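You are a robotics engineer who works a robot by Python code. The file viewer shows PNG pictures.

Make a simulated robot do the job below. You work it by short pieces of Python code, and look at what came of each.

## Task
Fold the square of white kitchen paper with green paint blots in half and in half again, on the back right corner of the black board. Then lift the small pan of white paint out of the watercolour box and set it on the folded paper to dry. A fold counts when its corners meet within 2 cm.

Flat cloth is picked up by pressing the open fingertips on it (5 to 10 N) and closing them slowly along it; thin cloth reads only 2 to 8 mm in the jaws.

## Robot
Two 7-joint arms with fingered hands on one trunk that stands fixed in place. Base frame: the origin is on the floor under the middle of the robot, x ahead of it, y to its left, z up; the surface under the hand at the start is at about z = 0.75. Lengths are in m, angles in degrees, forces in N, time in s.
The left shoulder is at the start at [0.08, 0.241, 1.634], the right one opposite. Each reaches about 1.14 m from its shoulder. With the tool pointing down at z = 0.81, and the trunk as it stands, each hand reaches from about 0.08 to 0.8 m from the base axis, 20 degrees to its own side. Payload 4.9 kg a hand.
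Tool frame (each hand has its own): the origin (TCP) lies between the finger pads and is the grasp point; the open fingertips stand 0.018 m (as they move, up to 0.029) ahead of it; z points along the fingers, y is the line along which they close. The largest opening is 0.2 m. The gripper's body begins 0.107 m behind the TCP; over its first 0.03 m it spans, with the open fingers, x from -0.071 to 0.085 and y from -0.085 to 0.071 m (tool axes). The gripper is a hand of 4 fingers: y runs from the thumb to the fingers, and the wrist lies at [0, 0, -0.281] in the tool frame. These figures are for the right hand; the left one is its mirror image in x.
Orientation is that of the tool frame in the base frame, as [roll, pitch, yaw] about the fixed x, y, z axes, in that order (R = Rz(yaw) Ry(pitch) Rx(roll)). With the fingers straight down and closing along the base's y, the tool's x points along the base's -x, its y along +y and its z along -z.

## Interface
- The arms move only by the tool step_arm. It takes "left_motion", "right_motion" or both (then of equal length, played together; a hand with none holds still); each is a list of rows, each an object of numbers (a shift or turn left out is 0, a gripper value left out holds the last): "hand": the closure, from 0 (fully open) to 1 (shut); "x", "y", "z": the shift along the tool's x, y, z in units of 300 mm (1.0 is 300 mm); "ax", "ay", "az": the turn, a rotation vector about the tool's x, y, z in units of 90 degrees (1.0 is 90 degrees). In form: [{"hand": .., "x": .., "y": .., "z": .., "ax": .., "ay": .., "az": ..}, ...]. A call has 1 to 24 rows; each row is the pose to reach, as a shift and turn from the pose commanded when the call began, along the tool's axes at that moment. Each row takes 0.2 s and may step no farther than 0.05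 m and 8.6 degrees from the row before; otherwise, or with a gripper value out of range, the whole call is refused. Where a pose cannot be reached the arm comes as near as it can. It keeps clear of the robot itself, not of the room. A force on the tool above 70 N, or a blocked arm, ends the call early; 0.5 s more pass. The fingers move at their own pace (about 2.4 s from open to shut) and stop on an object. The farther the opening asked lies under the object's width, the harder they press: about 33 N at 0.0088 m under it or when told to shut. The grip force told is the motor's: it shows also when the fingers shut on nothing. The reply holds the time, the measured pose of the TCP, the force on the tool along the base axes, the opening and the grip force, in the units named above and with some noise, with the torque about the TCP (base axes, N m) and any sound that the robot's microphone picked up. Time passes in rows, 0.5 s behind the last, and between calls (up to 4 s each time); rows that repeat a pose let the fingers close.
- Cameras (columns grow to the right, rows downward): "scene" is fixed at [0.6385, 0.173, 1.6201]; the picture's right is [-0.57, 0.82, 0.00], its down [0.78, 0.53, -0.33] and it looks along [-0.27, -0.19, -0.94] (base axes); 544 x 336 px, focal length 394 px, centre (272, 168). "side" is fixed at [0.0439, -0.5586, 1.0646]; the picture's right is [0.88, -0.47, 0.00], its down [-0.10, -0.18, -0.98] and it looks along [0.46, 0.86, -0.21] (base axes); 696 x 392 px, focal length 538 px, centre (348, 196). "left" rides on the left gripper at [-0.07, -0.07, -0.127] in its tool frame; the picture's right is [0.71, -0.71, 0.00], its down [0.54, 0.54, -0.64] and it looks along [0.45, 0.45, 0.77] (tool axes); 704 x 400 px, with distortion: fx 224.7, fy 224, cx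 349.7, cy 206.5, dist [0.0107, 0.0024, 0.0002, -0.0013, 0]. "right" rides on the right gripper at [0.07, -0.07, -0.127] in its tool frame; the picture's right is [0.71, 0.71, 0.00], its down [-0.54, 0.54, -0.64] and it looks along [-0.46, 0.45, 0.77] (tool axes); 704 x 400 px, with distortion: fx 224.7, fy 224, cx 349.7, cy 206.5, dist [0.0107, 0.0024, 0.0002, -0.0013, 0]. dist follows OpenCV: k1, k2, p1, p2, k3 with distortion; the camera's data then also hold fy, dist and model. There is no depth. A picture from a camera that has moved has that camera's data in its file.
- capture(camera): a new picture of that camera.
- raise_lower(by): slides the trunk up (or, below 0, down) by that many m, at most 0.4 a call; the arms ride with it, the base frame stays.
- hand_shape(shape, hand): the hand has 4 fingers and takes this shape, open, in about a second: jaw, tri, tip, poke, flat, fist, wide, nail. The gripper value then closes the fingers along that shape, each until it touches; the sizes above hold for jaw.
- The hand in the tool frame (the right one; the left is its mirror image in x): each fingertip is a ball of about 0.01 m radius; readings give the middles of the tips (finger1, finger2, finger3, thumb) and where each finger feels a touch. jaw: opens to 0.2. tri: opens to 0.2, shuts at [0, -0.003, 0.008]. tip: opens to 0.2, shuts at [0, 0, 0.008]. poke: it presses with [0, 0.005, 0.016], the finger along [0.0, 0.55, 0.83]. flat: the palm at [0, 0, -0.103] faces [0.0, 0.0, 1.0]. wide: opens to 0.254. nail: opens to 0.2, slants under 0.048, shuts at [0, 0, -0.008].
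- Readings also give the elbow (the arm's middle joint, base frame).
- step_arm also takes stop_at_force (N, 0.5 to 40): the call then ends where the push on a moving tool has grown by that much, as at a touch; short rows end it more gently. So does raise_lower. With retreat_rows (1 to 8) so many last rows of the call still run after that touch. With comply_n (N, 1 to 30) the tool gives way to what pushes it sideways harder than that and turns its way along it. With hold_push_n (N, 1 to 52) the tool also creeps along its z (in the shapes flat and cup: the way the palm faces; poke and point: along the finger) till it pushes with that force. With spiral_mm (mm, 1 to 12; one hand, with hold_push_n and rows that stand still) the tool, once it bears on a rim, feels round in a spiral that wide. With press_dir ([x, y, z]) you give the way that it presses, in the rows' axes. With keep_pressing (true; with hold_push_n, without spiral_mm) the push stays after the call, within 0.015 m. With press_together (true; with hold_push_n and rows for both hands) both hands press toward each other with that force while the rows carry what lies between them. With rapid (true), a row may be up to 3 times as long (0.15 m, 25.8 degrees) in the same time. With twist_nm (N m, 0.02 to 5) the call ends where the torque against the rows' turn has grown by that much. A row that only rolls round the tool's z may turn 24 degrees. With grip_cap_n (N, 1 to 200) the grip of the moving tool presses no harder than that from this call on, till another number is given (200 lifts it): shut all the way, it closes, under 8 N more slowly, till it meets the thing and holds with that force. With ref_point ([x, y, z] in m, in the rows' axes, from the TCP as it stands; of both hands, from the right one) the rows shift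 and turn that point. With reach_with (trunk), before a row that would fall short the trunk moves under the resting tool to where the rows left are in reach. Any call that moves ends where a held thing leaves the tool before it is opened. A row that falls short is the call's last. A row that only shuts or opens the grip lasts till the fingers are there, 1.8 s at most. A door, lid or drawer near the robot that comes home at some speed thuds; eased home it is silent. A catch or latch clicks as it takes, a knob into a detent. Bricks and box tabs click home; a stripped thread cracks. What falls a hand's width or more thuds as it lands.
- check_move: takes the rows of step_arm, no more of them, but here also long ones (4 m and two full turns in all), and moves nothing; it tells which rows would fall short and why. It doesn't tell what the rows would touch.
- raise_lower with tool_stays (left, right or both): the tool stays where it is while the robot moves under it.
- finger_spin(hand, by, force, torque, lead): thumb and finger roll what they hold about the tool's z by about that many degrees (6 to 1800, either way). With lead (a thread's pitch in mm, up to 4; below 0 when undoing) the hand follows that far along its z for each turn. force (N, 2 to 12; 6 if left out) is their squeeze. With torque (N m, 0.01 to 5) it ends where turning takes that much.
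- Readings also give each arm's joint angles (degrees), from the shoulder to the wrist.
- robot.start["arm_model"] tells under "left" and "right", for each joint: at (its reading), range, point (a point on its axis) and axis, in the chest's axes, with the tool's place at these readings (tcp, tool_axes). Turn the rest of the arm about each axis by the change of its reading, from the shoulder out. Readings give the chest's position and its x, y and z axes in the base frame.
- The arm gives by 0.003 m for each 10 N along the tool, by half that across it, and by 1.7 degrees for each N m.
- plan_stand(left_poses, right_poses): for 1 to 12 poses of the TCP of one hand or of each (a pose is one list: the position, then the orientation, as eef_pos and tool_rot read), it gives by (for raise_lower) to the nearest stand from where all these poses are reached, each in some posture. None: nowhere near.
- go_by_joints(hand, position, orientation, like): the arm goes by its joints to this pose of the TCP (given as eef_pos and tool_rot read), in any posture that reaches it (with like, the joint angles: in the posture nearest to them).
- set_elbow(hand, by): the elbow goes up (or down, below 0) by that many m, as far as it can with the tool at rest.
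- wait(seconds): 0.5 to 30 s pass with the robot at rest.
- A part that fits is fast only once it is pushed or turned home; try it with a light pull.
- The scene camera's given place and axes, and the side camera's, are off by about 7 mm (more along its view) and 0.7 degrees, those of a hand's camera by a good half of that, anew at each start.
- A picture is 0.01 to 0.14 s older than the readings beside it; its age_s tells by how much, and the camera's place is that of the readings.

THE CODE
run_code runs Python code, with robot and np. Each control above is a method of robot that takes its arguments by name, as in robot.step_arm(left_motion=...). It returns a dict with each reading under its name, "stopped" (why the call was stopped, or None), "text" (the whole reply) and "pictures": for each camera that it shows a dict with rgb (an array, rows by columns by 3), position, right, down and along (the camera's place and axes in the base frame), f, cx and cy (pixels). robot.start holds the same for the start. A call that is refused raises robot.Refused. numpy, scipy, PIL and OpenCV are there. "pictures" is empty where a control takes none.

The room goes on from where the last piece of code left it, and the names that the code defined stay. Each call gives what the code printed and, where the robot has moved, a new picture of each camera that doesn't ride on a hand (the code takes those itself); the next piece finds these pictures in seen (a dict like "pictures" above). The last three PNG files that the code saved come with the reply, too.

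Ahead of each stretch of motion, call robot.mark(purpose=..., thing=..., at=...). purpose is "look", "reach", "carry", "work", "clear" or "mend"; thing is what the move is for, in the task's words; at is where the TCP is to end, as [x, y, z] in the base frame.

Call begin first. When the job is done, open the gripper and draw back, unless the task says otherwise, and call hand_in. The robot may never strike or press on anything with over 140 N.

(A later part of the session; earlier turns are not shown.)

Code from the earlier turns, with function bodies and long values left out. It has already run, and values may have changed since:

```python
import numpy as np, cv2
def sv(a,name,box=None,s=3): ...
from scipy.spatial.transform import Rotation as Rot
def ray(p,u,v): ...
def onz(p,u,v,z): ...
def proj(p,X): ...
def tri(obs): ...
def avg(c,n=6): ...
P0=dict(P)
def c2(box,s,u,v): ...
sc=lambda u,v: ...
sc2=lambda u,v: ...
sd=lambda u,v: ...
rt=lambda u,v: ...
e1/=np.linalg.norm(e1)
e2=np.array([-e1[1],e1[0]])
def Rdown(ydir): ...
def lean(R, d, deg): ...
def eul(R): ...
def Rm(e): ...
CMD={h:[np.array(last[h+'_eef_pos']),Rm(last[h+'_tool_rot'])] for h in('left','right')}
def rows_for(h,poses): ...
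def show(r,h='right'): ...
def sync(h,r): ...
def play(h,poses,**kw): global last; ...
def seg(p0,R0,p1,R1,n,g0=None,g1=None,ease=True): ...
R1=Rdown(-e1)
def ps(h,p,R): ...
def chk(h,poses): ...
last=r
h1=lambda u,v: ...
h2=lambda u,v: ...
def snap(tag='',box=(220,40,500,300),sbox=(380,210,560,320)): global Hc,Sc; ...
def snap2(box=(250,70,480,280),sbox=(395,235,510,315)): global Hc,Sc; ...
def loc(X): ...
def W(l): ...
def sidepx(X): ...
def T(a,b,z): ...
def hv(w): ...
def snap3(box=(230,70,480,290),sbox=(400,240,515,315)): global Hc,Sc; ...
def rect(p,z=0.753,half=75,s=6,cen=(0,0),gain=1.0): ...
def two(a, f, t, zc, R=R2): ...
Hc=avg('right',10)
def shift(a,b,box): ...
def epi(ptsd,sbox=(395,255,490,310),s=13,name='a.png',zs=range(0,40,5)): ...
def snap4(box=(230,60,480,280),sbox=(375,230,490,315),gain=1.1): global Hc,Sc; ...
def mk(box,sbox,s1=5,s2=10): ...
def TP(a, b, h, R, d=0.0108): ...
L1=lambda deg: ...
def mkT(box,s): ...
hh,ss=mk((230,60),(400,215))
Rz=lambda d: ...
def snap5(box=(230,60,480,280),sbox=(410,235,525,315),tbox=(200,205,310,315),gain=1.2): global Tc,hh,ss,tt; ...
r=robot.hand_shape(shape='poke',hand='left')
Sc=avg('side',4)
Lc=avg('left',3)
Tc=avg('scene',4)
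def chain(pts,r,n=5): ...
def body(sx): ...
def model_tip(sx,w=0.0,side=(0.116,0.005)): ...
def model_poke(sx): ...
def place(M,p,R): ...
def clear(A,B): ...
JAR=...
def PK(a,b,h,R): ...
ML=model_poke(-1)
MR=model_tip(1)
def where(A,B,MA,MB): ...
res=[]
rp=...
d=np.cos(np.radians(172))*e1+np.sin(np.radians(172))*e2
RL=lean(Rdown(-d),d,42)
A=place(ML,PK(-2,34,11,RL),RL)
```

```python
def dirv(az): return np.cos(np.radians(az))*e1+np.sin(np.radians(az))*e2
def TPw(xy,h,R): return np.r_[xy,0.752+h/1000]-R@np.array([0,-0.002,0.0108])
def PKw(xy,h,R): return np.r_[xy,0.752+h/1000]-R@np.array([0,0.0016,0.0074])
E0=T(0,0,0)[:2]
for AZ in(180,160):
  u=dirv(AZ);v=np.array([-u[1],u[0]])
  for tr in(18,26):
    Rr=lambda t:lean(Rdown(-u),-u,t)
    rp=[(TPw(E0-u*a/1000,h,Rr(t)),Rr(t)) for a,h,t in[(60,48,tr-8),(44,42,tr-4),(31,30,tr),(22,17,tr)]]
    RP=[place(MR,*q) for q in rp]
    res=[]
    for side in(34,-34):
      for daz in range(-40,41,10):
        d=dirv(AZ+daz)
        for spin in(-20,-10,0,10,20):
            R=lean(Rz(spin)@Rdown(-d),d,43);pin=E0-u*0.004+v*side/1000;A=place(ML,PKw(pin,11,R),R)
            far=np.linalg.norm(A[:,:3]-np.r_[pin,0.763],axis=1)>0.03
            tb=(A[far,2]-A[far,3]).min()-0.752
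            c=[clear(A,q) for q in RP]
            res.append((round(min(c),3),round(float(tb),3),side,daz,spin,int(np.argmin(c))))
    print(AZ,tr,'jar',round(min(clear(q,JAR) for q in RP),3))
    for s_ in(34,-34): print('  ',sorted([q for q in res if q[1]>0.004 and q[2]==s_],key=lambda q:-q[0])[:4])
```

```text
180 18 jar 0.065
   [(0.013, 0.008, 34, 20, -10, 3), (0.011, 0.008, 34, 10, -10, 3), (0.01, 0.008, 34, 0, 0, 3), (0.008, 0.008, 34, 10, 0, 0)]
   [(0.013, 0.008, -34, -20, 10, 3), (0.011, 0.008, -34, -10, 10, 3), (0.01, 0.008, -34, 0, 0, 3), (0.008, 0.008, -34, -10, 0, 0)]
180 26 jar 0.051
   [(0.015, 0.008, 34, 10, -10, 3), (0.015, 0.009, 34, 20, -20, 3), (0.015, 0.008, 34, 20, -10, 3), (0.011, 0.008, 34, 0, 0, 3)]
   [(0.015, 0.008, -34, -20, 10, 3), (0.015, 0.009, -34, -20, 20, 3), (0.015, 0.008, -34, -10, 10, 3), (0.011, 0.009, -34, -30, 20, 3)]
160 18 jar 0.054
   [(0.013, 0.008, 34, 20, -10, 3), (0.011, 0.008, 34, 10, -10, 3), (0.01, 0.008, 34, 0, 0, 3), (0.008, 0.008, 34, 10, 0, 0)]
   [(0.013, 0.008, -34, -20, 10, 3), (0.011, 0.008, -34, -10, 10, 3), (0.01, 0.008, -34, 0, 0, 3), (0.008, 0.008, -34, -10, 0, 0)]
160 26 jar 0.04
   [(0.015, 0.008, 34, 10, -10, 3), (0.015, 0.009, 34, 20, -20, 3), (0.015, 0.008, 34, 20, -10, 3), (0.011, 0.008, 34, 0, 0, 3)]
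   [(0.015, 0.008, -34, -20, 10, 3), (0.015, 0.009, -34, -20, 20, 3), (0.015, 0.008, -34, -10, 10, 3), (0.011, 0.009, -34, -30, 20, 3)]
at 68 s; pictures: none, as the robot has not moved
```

```python
def play2(lp,rp,**kw):
    global last
    r=robot.step_arm(left_motion=rows_for('left',lp),right_motion=rows_for('right',rp),**kw);last=r
    for h,ps_ in(('left',lp),('right',rp)):
        if r['stopped'] or 'hold_push_n' in kw: sync(h,r)
        else: CMD[h]=[np.array(ps_[-1][0],float),ps_[-1][1]]
        show(r,h)
    return r
def steps(h,path):
    ps_=[(CMD[h][0],CMD[h][1])]+[(q[0],q[1]) for q in path]
    return round(max(np.linalg.norm(b[0]-a[0]) for a,b in zip(ps_,ps_[1:])),3),round(max(np.degrees(Rot.from_matrix(b[1]@a[1].T).magnitude()) for a,b in zip(ps_,ps_[1:])),1)
dL=dirv(165);RL=lean(Rz(10)@Rdown(-dL),dL,43)
R3=lambda t:lean(Rdown(e1),e1,t)
rp=[]
N=30
yw=np.interp(np.arange(1,N+1),[0,3,24,30],[-8,-10,-178,-180])
tl=np.interp(np.arange(1,N+1),[0,3,8,22,30],[36,16,8,8,14])
aa=np.interp(np.arange(1,N+1),[0,3,10,24,30],[30,28,20,30,60])
hh_=np.interp(np.arange(1,N+1),[0,3,6,22,24,30],[35,75,105,105,92,42])
bb=np.interp(np.arange(1,N+1),[0,24,30],[-3,8,8])
for i in range(N):
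    R=lean(Rz(yw[i])@R1,e1,tl[i]);rp.append((TP(aa[i],bb[i],hh_[i],R),R,None))
pl0,Rl0=CMD['left']
lp=seg(pl0,Rl0,PK(-150,85,110,RL),RL,22,ease=False)+seg(PK(-150,85,110,RL),RL,PK(-70,50,50,RL),RL,8)
print(steps('right',rp),steps('left',lp))
print([round(clear(place(ML,l[0],l[1]),place(MR,q[0],q[1])),3) for l,q in zip(lp,rp)])
print('jar',min(clear(place(MR,q[0],q[1]),JAR) for q in rp),'left low',min((place(ML,l[0],l[1])[:,2]-ML[:,3]).min() for l in lp))
print(robot.check_move(left_motion=rows_for('left',lp[:24]),right_motion=rows_for('right',rp[:24]))['text'])
```

```text
(np.float64(0.014), np.float64(8.2)) (np.float64(0.016), np.float64(6.3))
[0.167, 0.143, 0.122, 0.115, 0.115, 0.119, 0.115, 0.111, 0.114, 0.107, 0.091, 0.079, 0.071, 0.063, 0.062, 0.07, 0.076, 0.08, 0.085, 0.092, 0.08, 0.073, 0.071, 0.071, 0.067, 0.064, 0.061, 0.059, 0.058, 0.058]
jar 0.037356812061823785 left low 0.791
every row is in reach
left fingertips at the last pose, as now bent (base frame): [[0.482, 0.244, 0.885], [0.523, 0.251, 0.904], [0.53, 0.288, 0.878], [0.525, 0.241, 0.851]]
right fingertips at the last pose, as now bent (base frame): [[0.679, 0.173, 0.846], [0.613, 0.079, 0.839], [0.538, -0.011, 0.845], [0.6, 0.088, 0.842]]
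at 68 s; pictures: scene, side
```

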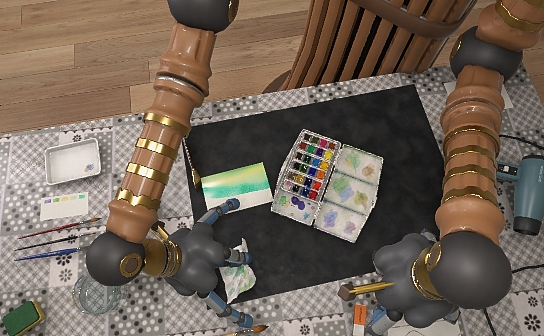

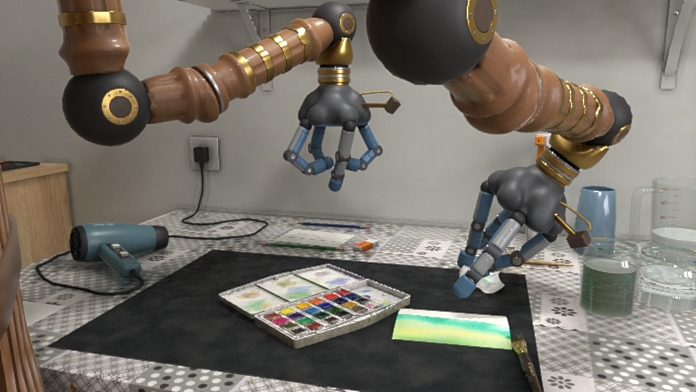

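```python
robot.mark(purpose='work',thing='square of white kitchen paper (first fold: lay its free half toward the holding finger)',at=[float(x) for x in rp[-1][0]])
r=play2(lp[:15],rp[:15])
if not r['stopped']: r=play2(lp[15:],rp[15:])
def snap6(box=(230,60,480,280),sbox=(395,235,525,315),lbox=(200,90,500,300),gain=1.15):
    global Hc,Sc,Lc,Tc,hh,ss,ll
    robot.capture(camera='side')
    Hc=avg('right',4);Sc=avg('side',4);Lc=avg('left',4);Tc=avg('scene',3)
    sv(np.clip(Hc['rgb']*gain,0,255).astype(np.uint8),'a.png',box,4);sv(Sc,'b.png',sbox,9);sv(Lc,'c.png',lbox,4)
    hh,ss=mk(box[:2],sbox[:2],4,9);L_=Lc;ll=lambda u,v:(L_,*c2(lbox[:2],4,u,v))
snap6()
```

```text
t 72.4 stopped None | pos [0.5036, 0.284, 0.8754] rot [151.0, 17.4, 86.5] F [0.1, 0.6, 0.6] w 0.0002 gf 0.0
t 72.4 stopped None | pos [0.6026, 0.0842, 0.8662] rot [-177.9, -7.8, 124.6] F [0.3, -0.6, -0.2] w 0.0002 gf 6.2
t 75.9 stopped None | pos [0.5534, 0.1848, 0.8073] rot [137.5, 6.9, 43.2] F [0.9, -0.2, 0.2] w 0.0002 gf 0.1
t 75.9 stopped None | pos [0.6342, 0.0615, 0.8017] rot [-166.2, 0.1, 50.6] F [-0.7, 0.8, -0.7] w 0.0002 gf 6.6
at 76 s; pictures: scene, side, a.png, b.png, c.png
```

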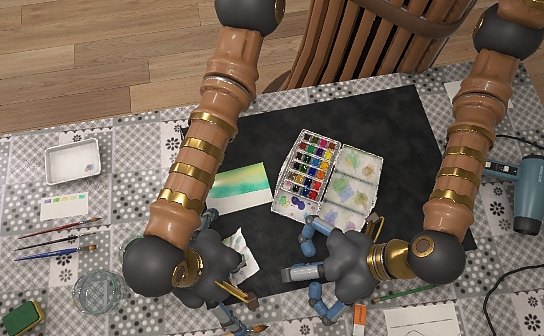

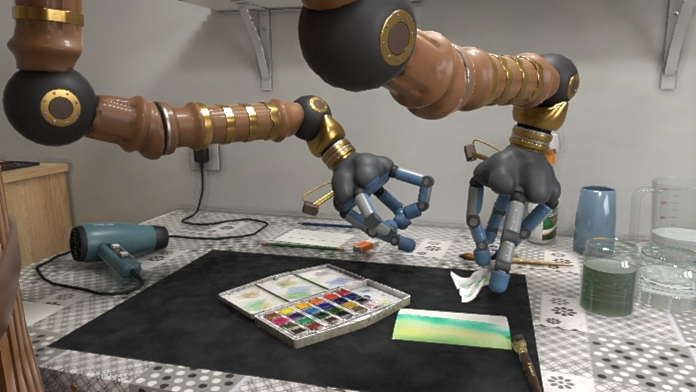

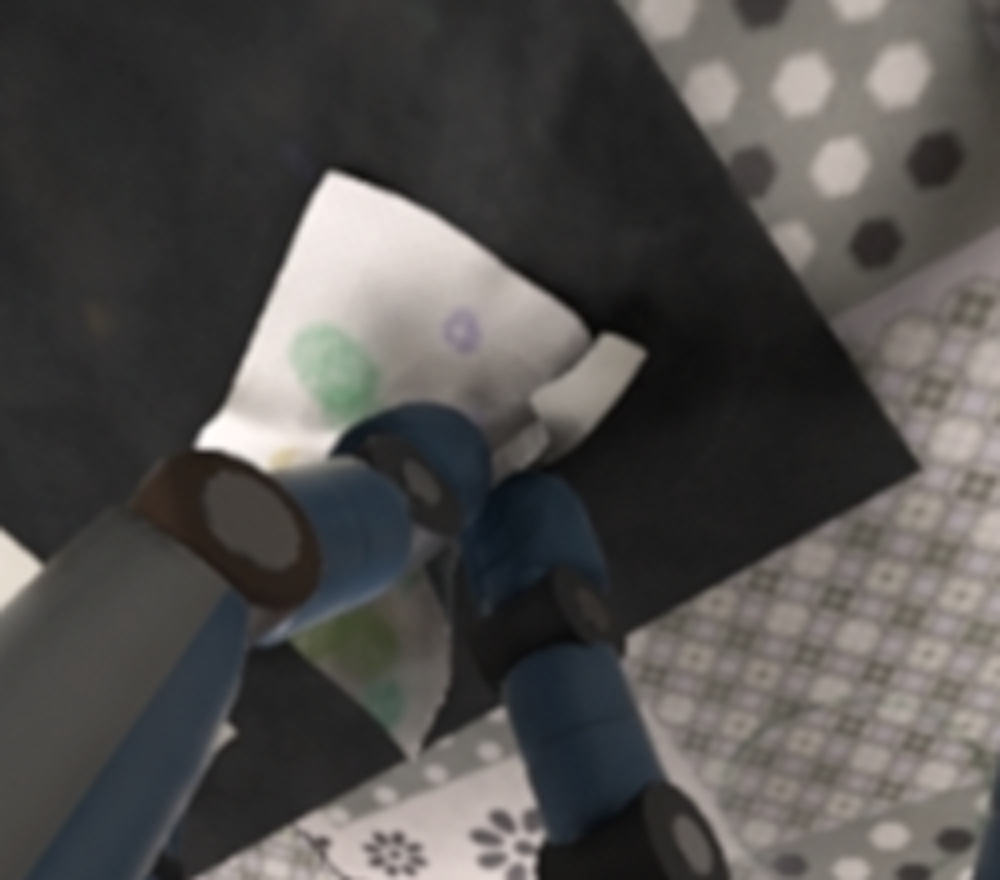

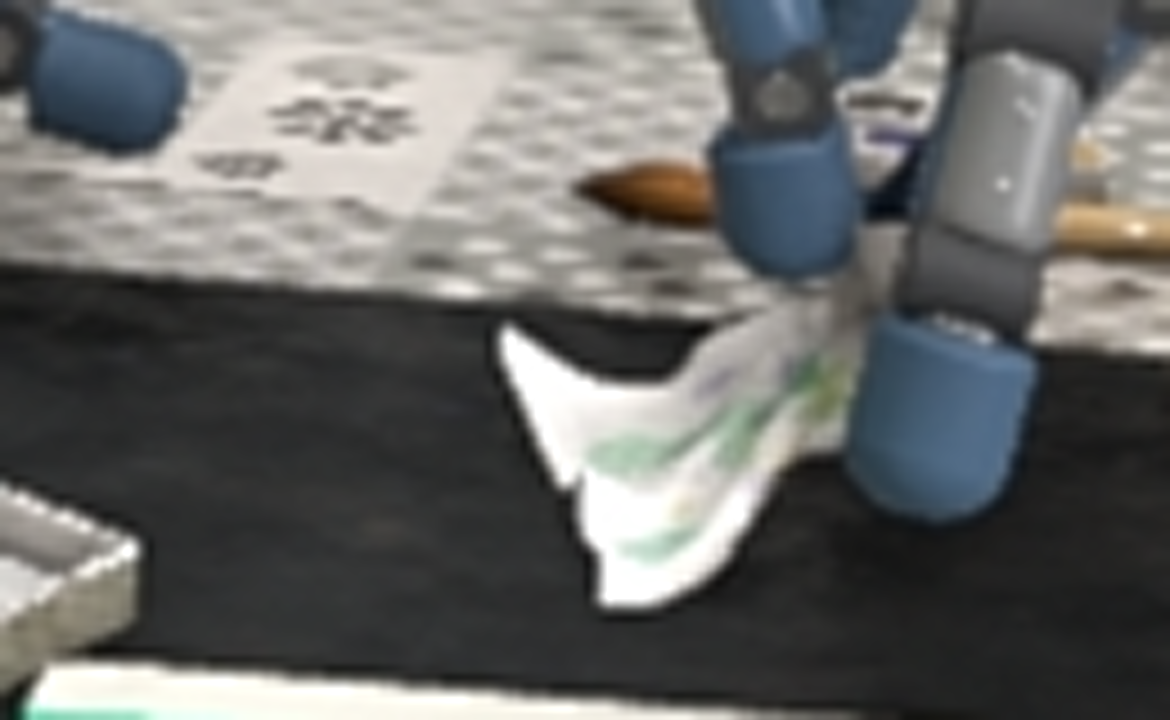

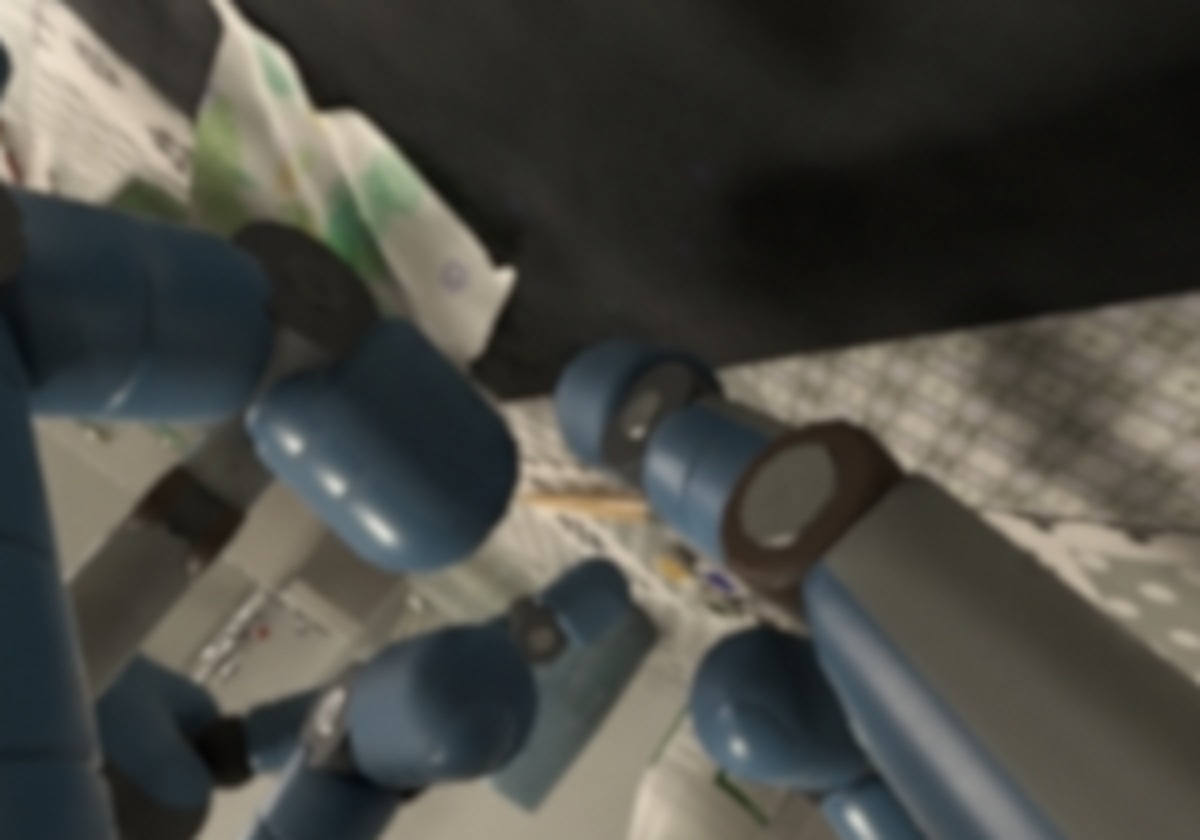

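```python
for k,o in {'A':[hh(330,170),ss(505,325),ll(515,268)],'D':[ss(600,605),ll(212,0)],'bigp':[hh(462,330),ss(715,380),ll(455,275)],'round':[hh(335,370),ss(625,455),ll(390,190)],'ADk':[hh(198,442),ll(355,112)],'ADk0':[hh(230,395),ss(565,487)],'teal':[ss(650,548),ll(275,70)]}.items():
    x,e=tri(o);print(k,loc(x).round(1),e)
for k,q in {'B':hh(647,352),'B1':hh(605,333),'C':hh(415,762)}.items(): print(k,[loc(onz(*q,0.752+z/1000)).round() for z in (20,30,40,50,60)])
sv(Tc,'a.png',(200,205,310,315),9)
```

```text
A [-1.7 26.  10.7] [0.0026, 0.0011, 0.0028]
D [ 18.4 -70.4   0.2] [0.0036, 0.0036]
bigp [36.7 19.9  6. ] [0.0009, 0.0009, 0.0008]
round [23.  -8.9  3.4] [0.0008, 0.0033, 0.0032]
ADk [ 12.4 -33.8   7.1] [0.0084, 0.0084]
ADk0 [ 10.9 -31.8   2.3] [0.0002, 0.0002]
teal [ 25.8 -50.3   1.2] [0.0017, 0.0017]
B [array([61., 47., 20.]), array([59., 49., 30.]), array([57., 51., 40.]), array([55., 53., 50.]), array([53., 54., 60.])]
B1 [array([53., 44., 20.]), array([52., 46., 30.]), array([50., 48., 40.]), array([48., 50., 50.]), array([47., 52., 60.])]
C [array([104., -61.,  20.]), array([ 99., -53.,  30.]), array([ 95., -44.,  40.]), array([ 90., -36.,  50.]), array([ 85., -28.,  60.])]
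at 76 s; pictures: a.png
```

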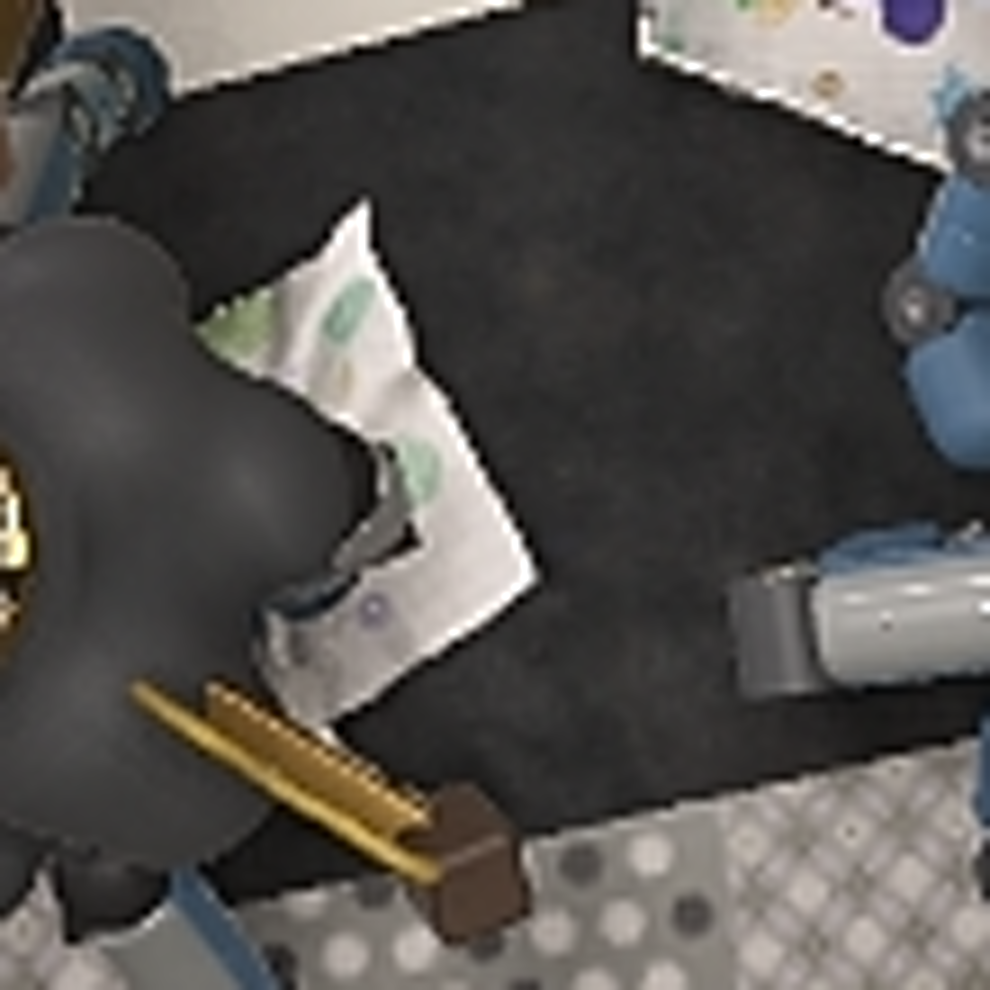

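```python
def RR(t,yw): return Rz(yw)@R3(t)
arc=[(57,5,43,15,-2),(52,1,42,17,-4),(46,-3,39,19,-6),(40,-7,34,21,-8),(35,-10,28,23,-10),(31,-12,21,24,-11),(30,-13,16,24,-12)]
rp=[(TP(a,b,h,RR(t,yw)),RR(t,yw),None) for a,b,h,t,yw in arc]
RP=[place(MR,q[0],q[1]) for q in rp]+[place(MR,*CMD['right'])]
res=[]
for az in range(140,191,5):
    d=dirv(az)
    for spin in range(-10,31,5):
        R=lean(Rz(spin)@Rdown(-d),d,43);A=place(ML,PK(7,18,11,R),R)
        far=np.linalg.norm(A[:,:3]-T(7,18,0.763),axis=1)>0.03
        tb=(A[far,2]-A[far,3]).min()-0.752
        c=[clear(A,q) for q in RP];res.append((round(min(c),4),round(float(tb),3),az,spin,int(np.argmin(c))))
res=sorted([q for q in res if q[1]>0.005],key=lambda q:-q[0]);print(res[:8])
```

```text
[(0.0126, 0.006, 160, 30, 6), (0.0113, 0.006, 155, 30, 7), (0.0113, 0.009, 165, 25, 7), (0.0108, 0.009, 170, 25, 6), (0.0107, 0.009, 175, 20, 7), (0.01, 0.006, 165, 30, 6), (0.0093, 0.008, 185, 15, 6), (0.0092, 0.009, 160, 25, 7)]
at 76 s; pictures: none, as the robot has not moved
```

```python
dL=dirv(165);RL=lean(Rz(25)@Rdown(-dL),dL,43)
robot.mark(purpose='reach',thing='square of white kitchen paper (hold its lower half down)',at=[float(x) for x in PK(7,18,11,RL)])
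pl0,Rl0=CMD['left']
lp=seg(pl0,Rl0,PK(-4,22,31,RL),RL,5)+[(PK(2,19,25,RL),RL,None),(PK(6,18,19,RL),RL,None),(PK(7,18,14,RL),RL,None)]
print([round(clear(place(ML,l[0],l[1]),RP[-1]),3) for l in lp],steps('left',lp))
r=play('left',lp)
def down_dir(h): return [float(x) for x in CMD[h][1].T@np.array([0,0,-1.])]
def tipw(r,h,i): return np.array(r[h+'_eef_pos'])+Rm(r[h+'_tool_rot'])@np.array(r[h+'_fingertips'][i])
print(loc(tipw(r,'left',3)))
if not r['stopped']:
    p0,R0=CMD['left']
    r=play('left',[(p0,R0,None)]*4,hold_push_n=4,press_dir=down_dir('left'),keep_pressing=True)
    print(loc(tipw(r,'left',3)),r.get('left_touch'))
snap6()
```

```text
[0.051, 0.044, 0.035, 0.024, 0.018, 0.013, 0.011, 0.011] (np.float64(0.018), np.float64(3.7))
t 77.9 stopped None | pos [0.5922, 0.1101, 0.7702] rot [139.8, 16.6, 54.6] F [-0.6, 0.9, 0.1] w 0.0002 gf 0.1
[ 6.5418 17.6546 11.848 ]
t 79.2 stopped None | pos [0.5912, 0.1112, 0.7663] rot [139.8, 16.6, 54.6] F [-1.1, 0.0, 3.0] w 0.0002 gf 0.0
[ 6.0107 18.5277 10.2776] None
at 79 s; pictures: scene, side, a.png, b.png, c.png
```

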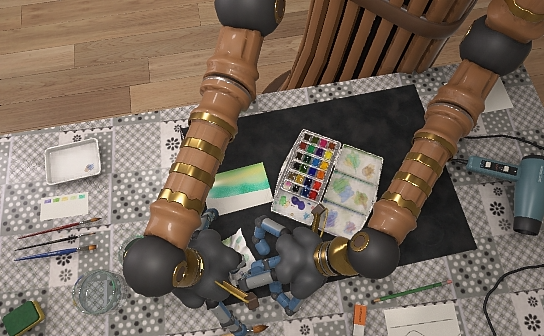

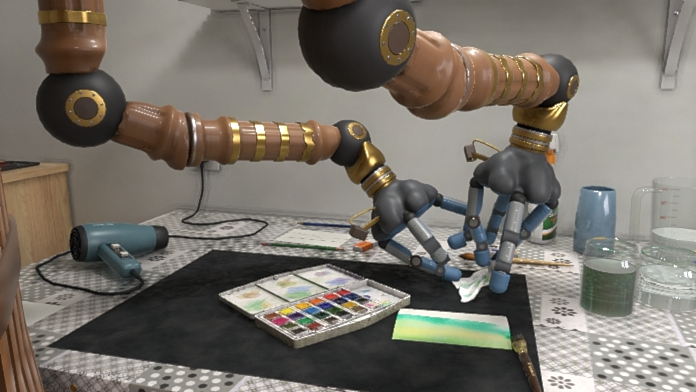

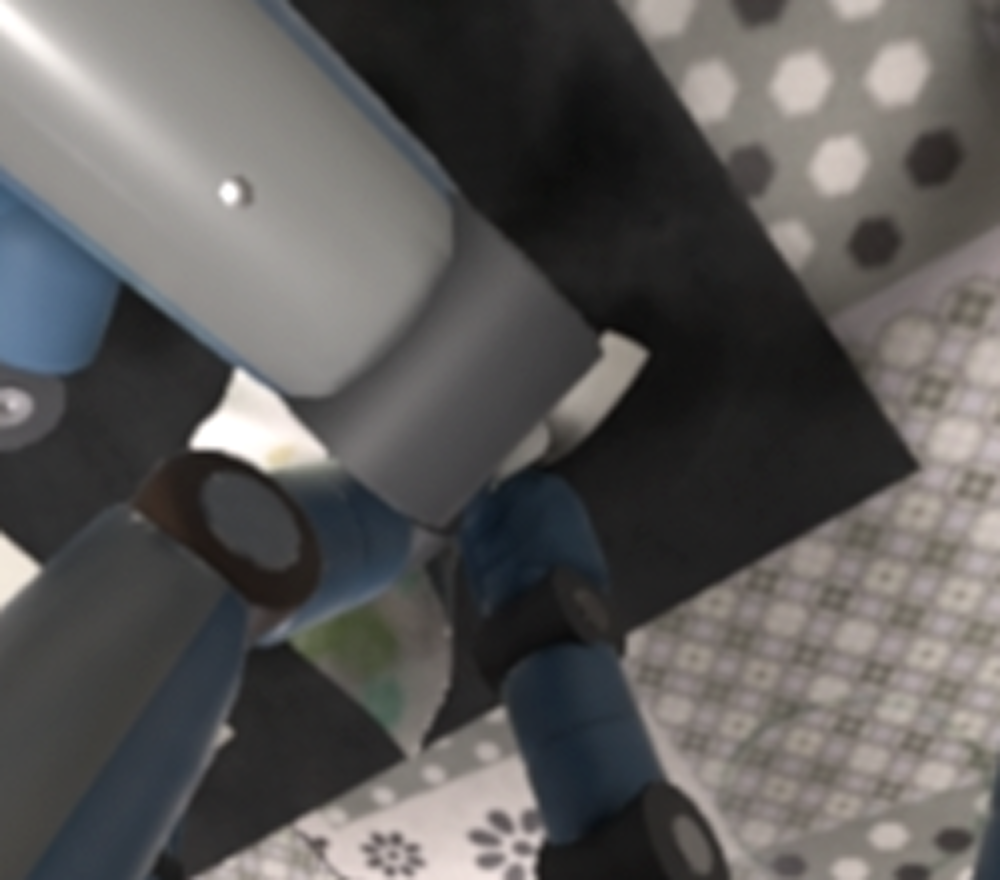

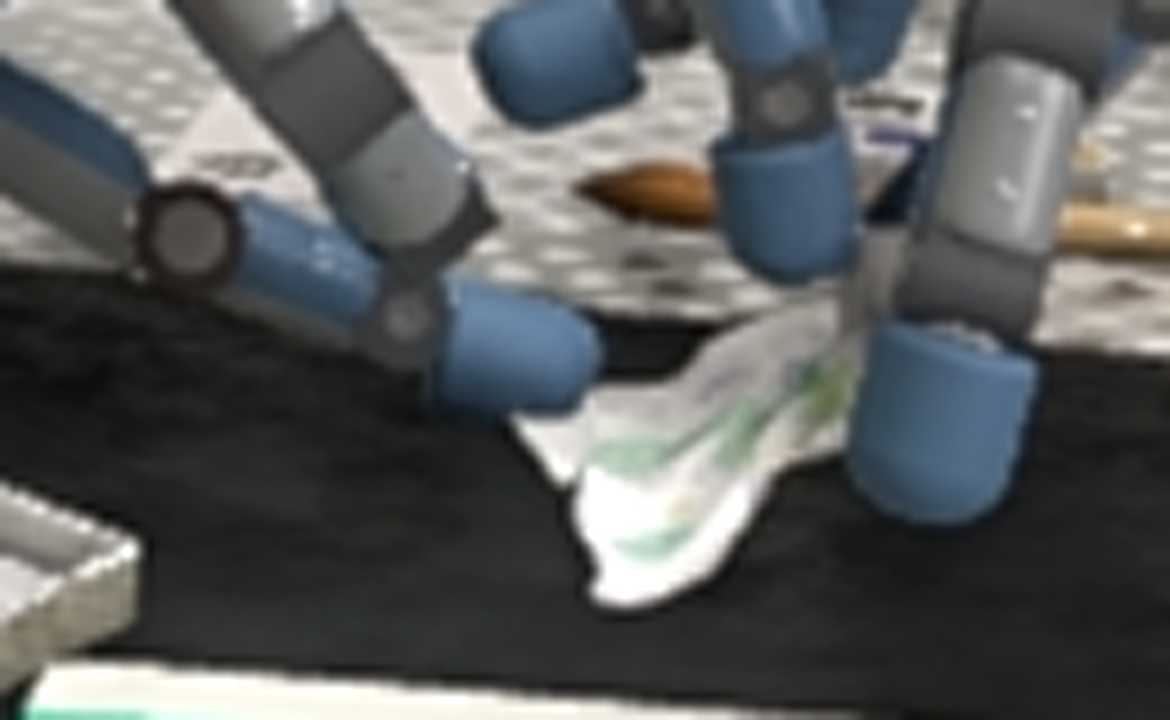

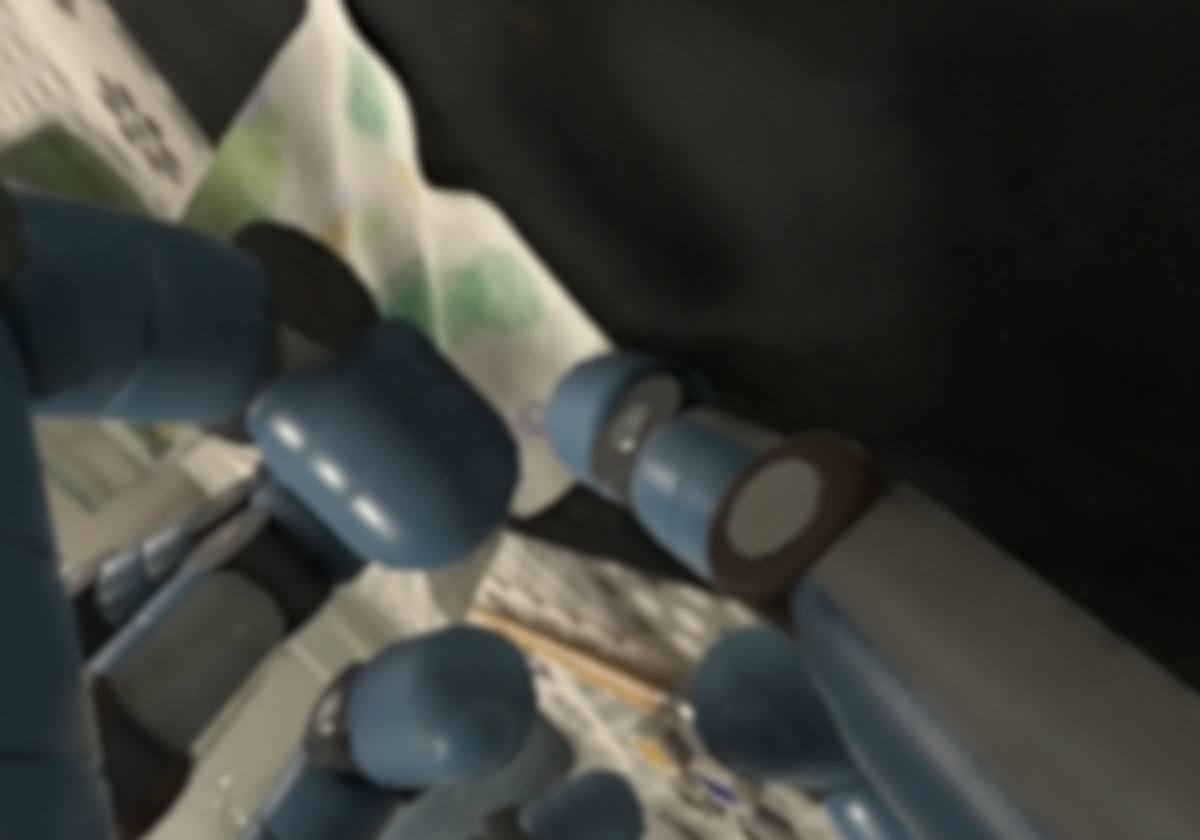

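```python
robot.mark(purpose='work',thing='square of white kitchen paper (first fold)',at=[float(x) for x in rp[-1][0]])
r=play('right',rp[:5]);show(r,'left')
snap6(lbox=(180,50,480,260))
```

```text
t 80.7 stopped None | pos [0.603, 0.0614, 0.7866] rot [-157.0, -0.2, 40.4] F [0.2, 0.0, -1.1] w 0.0002 gf 6.1
t 80.7 stopped None | pos [0.5905, 0.111, 0.7673] rot [139.6, 16.6, 54.5] F [-0.5, 0.3, 6.3] w 0.0002 gf 0.0
at 81 s; pictures: scene, side, a.png, b.png, c.png
```

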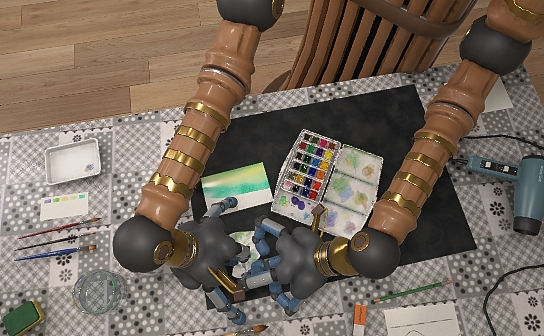

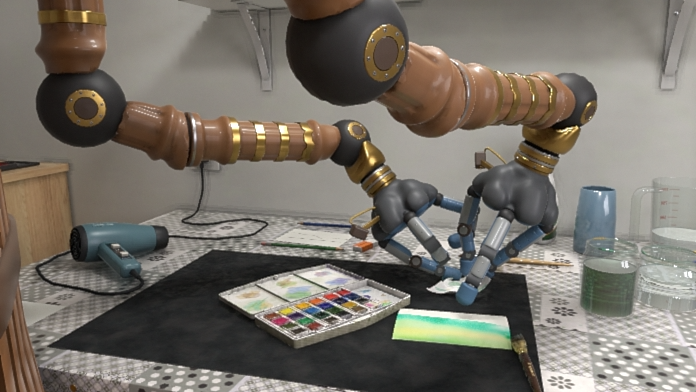

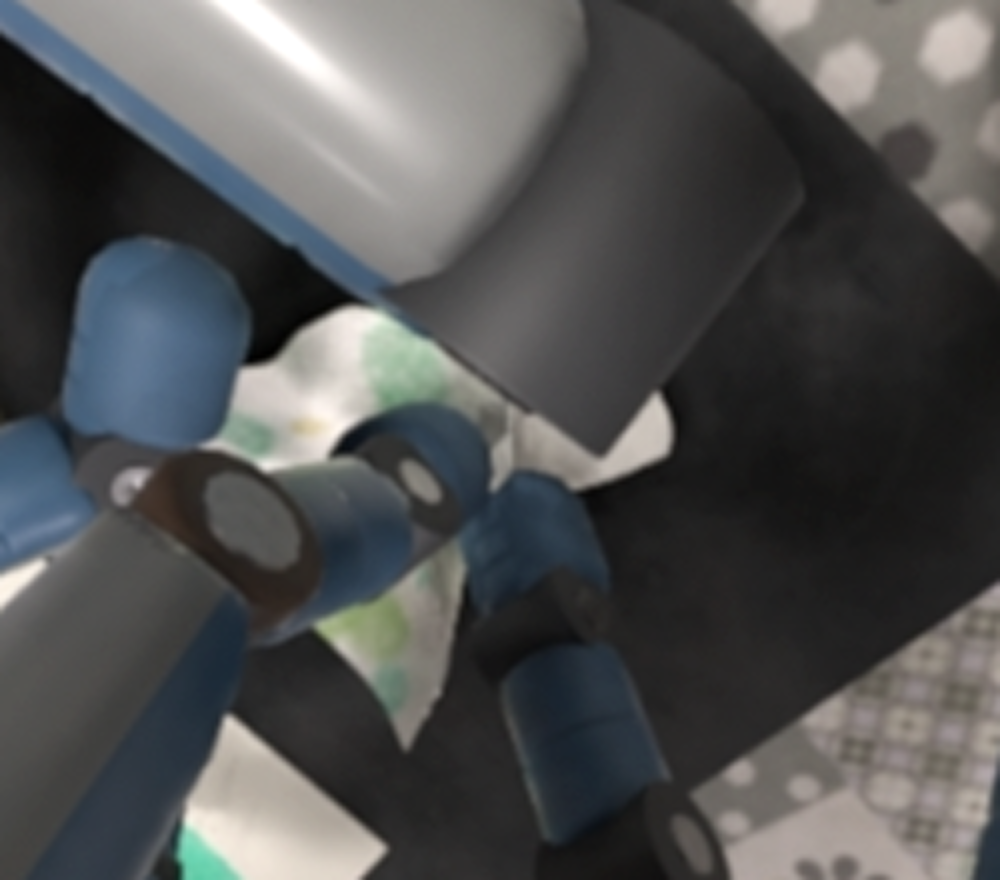

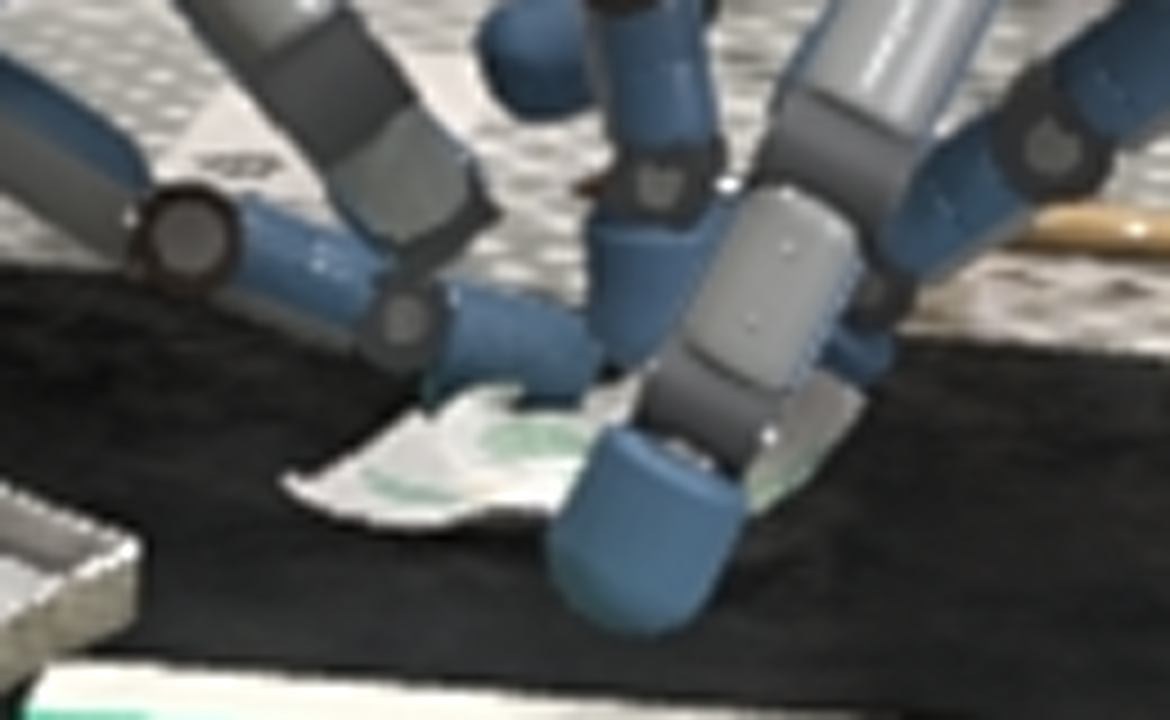

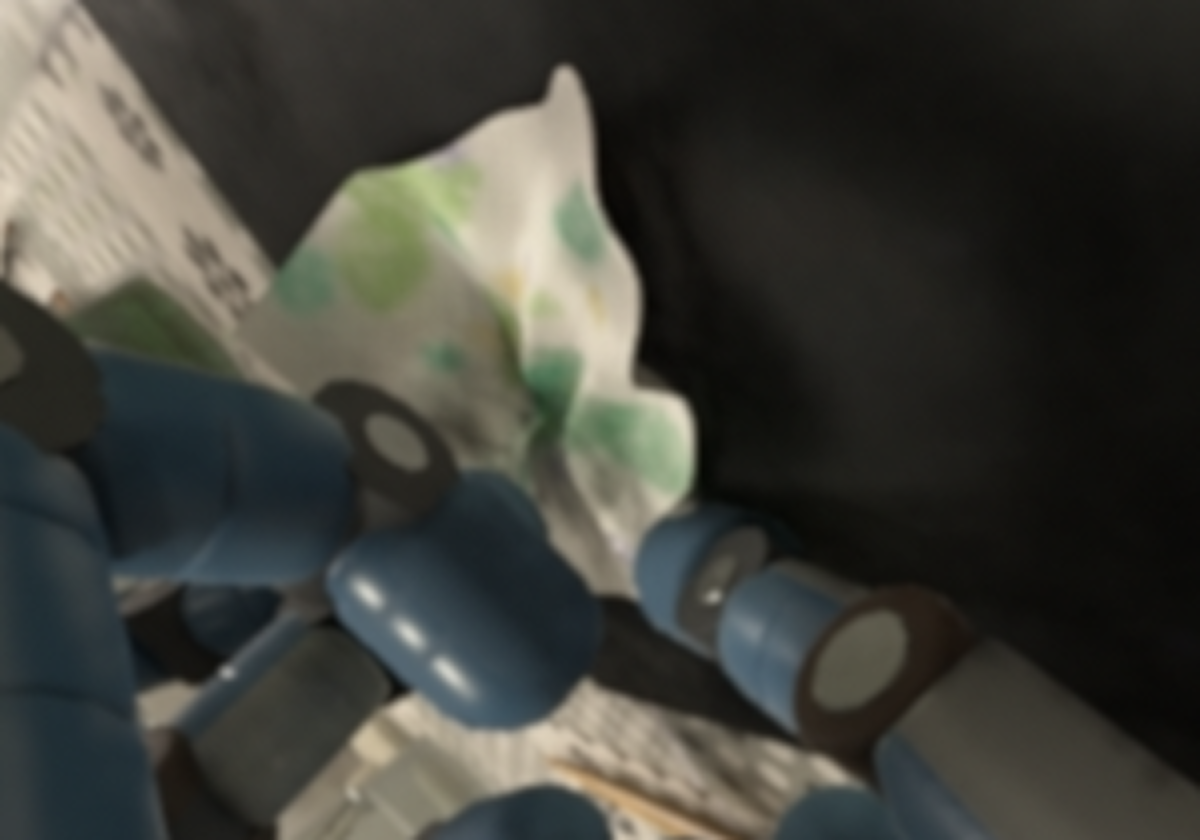

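```python
nM=np.array([0.98,0.19]);tM=np.array([-0.19,0.98]);M=np.array([7.5,-22])
def NT(n,t): return M+n*nM+t*tM
for pn,pt in[(7,-12),(7,-22)]:
 for tr in(24,32):
  for yw in(0,10):
    arc=[(57,5,44,tr-8),(48,5,40,tr-4),(40,5,31,tr),(33,5,17,tr)]
    RP=[place(MR,TP(*NT(n,t),h,RR(tl_,yw)),RR(tl_,yw)) for n,t,h,tl_ in arc]
    res=[]
    for az in range(160,236,10):
        d=dirv(az)
        for lam in (36,42):
          for spin in range(-45,46,15):
            R=lean(Rz(spin)@Rdown(-d),d,lam);A=place(ML,PK(*NT(pn,pt),11,R),R)
            far=np.linalg.norm(A[:,:3]-T(*NT(pn,pt),0.763),axis=1)>0.03
            tb=(A[far,2]-A[far,3]).min()-0.752
            c=[clear(A,q) for q in RP];res.append((round(min(c),4),round(float(tb),3),az,lam,spin,int(np.argmin(c))))
    res=sorted([q for q in res if q[1]>0.005],key=lambda q:-q[0]);print(pn,pt,tr,yw,'jar',round(min(clear(q,JAR) for q in RP),3),res[:3])
```

```text
7 -12 24 0 jar 0.037 [(0.0067, 0.009, 170, 42, -15, 3), (0.0067, 0.012, 180, 36, -15, 3), (0.0067, 0.009, 180, 42, -15, 3)]
7 -12 24 10 jar 0.048 [(0.006, 0.009, 160, 42, -15, 3), (0.006, 0.012, 170, 36, -15, 3), (0.006, 0.009, 170, 42, -15, 3)]
7 -12 32 0 jar 0.021 [(0.0073, 0.009, 160, 42, -15, 3), (0.0073, 0.012, 170, 36, -15, 3), (0.0073, 0.009, 170, 42, -15, 3)]
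7 -12 32 10 jar 0.036 [(0.0068, 0.009, 160, 42, -15, 3), (0.0068, 0.012, 170, 36, -15, 3), (0.0068, 0.009, 170, 42, -15, 3)]
7 -22 24 0 jar 0.037 [(0.0137, 0.012, 200, 36, -15, 3), (0.0137, 0.009, 200, 42, -15, 3), (0.013, 0.009, 190, 42, -15, 3)]
7 -22 24 10 jar 0.048 [(0.0129, 0.009, 190, 42, -15, 3), (0.0129, 0.012, 200, 36, -15, 3), (0.0129, 0.009, 200, 42, -15, 3)]
7 -22 32 0 jar 0.021 [(0.0142, 0.009, 190, 42, -15, 3), (0.0142, 0.012, 200, 36, -15, 3), (0.0142, 0.009, 200, 42, -15, 3)]
7 -22 32 10 jar 0.036 [(0.0135, 0.012, 190, 36, -15, 3), (0.0135, 0.009, 190, 42, -15, 3), (0.0135, 0.012, 200, 36, -15, 3)]
at 81 s; pictures: none, as the robot has not moved
```

```python
robot.mark(purpose='mend',thing='square of white kitchen paper (straighten the lower half, hold it nearer its middle)',at=[float(x) for x in TP(66,4,42,RR(16,-4))])
rp=[(TP(a,b,h,RR(t,yw)),RR(t,yw),None) for a,b,h,t,yw in [(43,-6,34,21,-8),(52,-2,39,19,-6),(60,2,42,17,-5),(66,4,42,16,-4)]]
r=play('right',rp);show(r,'left');sync('left',r)
pl0,Rl0=CMD['left']
dL2=dirv(187);RL2=lean(Rz(-15)@Rdown(-dL2),dL2,37)
mid=lambda t:Rot.from_rotvec(Rot.from_matrix(RL2@RL.T).as_rotvec()*t).as_matrix()@RL
lp=[(PK(3,18,20,RL),RL,None),(PK(-8,12,30,mid(.25)),mid(.25),None),(PK(-18,-2,34,mid(.5)),mid(.5),None),(PK(-20,-18,34,mid(.75)),mid(.75),None),(PK(-16,-32,33,RL2),RL2,None)]
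RPn=place(MR,*CMD['right'])
print([round(clear(place(ML,l[0],l[1]),RPn),3) for l in lp],steps('left',lp),min((place(ML,l[0],l[1])[:,2]-ML[:,3]).min() for l in lp[1:]))
A=place(ML,PK(16,-38,11,RL2),RL2);print([(loc(q[:3]).round(),q[3]) for q in A if q[2]-q[3]<0.775])
r=play('left',lp)
snap6(lbox=(200,70,500,280))
```

```text
t 82.0 stopped None | pos [0.6357, 0.0543, 0.802] rot [-163.8, 0.2, 46.5] F [-0.1, 0.3, 0.6] w 0.0002 gf 6.0
t 82.0 stopped None | pos [0.5925, 0.1099, 0.7694] rot [139.6, 16.6, 54.6] F [2.3, 0.3, 4.8] w 0.0002 gf 0.1
[0.019, 0.011, 0.01, 0.022, 0.038] (np.float64(0.018), np.float64(6.9)) 0.771
[(array([-39., -36.,  31.]), np.float64(0.011)), (array([-29., -36.,  27.]), np.float64(0.011)), (array([-19., -37.,  23.]), np.float64(0.011)), (array([ -9., -37.,  19.]), np.float64(0.011)), (array([ -9., -37.,  19.]), np.float64(0.011)), (array([ -3., -37.,  17.]), np.float64(0.011)), (array([  3., -38.,  15.]), np.float64(0.011)), (array([ 10., -38.,  13.]), np.float64(0.011)), (array([ 16., -38.,  11.]), np.float64(0.011)), (array([-13., -98.,  31.]), np.float64(0.0115)), (array([-13., -98.,  31.]), np.float64(0.0115)), (array([-13., -92.,  33.]), np.float64(0.0115))]
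t 83.6 stopped None | pos [0.5408, 0.0851, 0.7891] rot [143.8, -8.8, 45.4] F [0.0, -0.3, -0.4] w 0.0002 gf 0.0
at 84 s; pictures: scene, side, a.png, b.png, c.png
```

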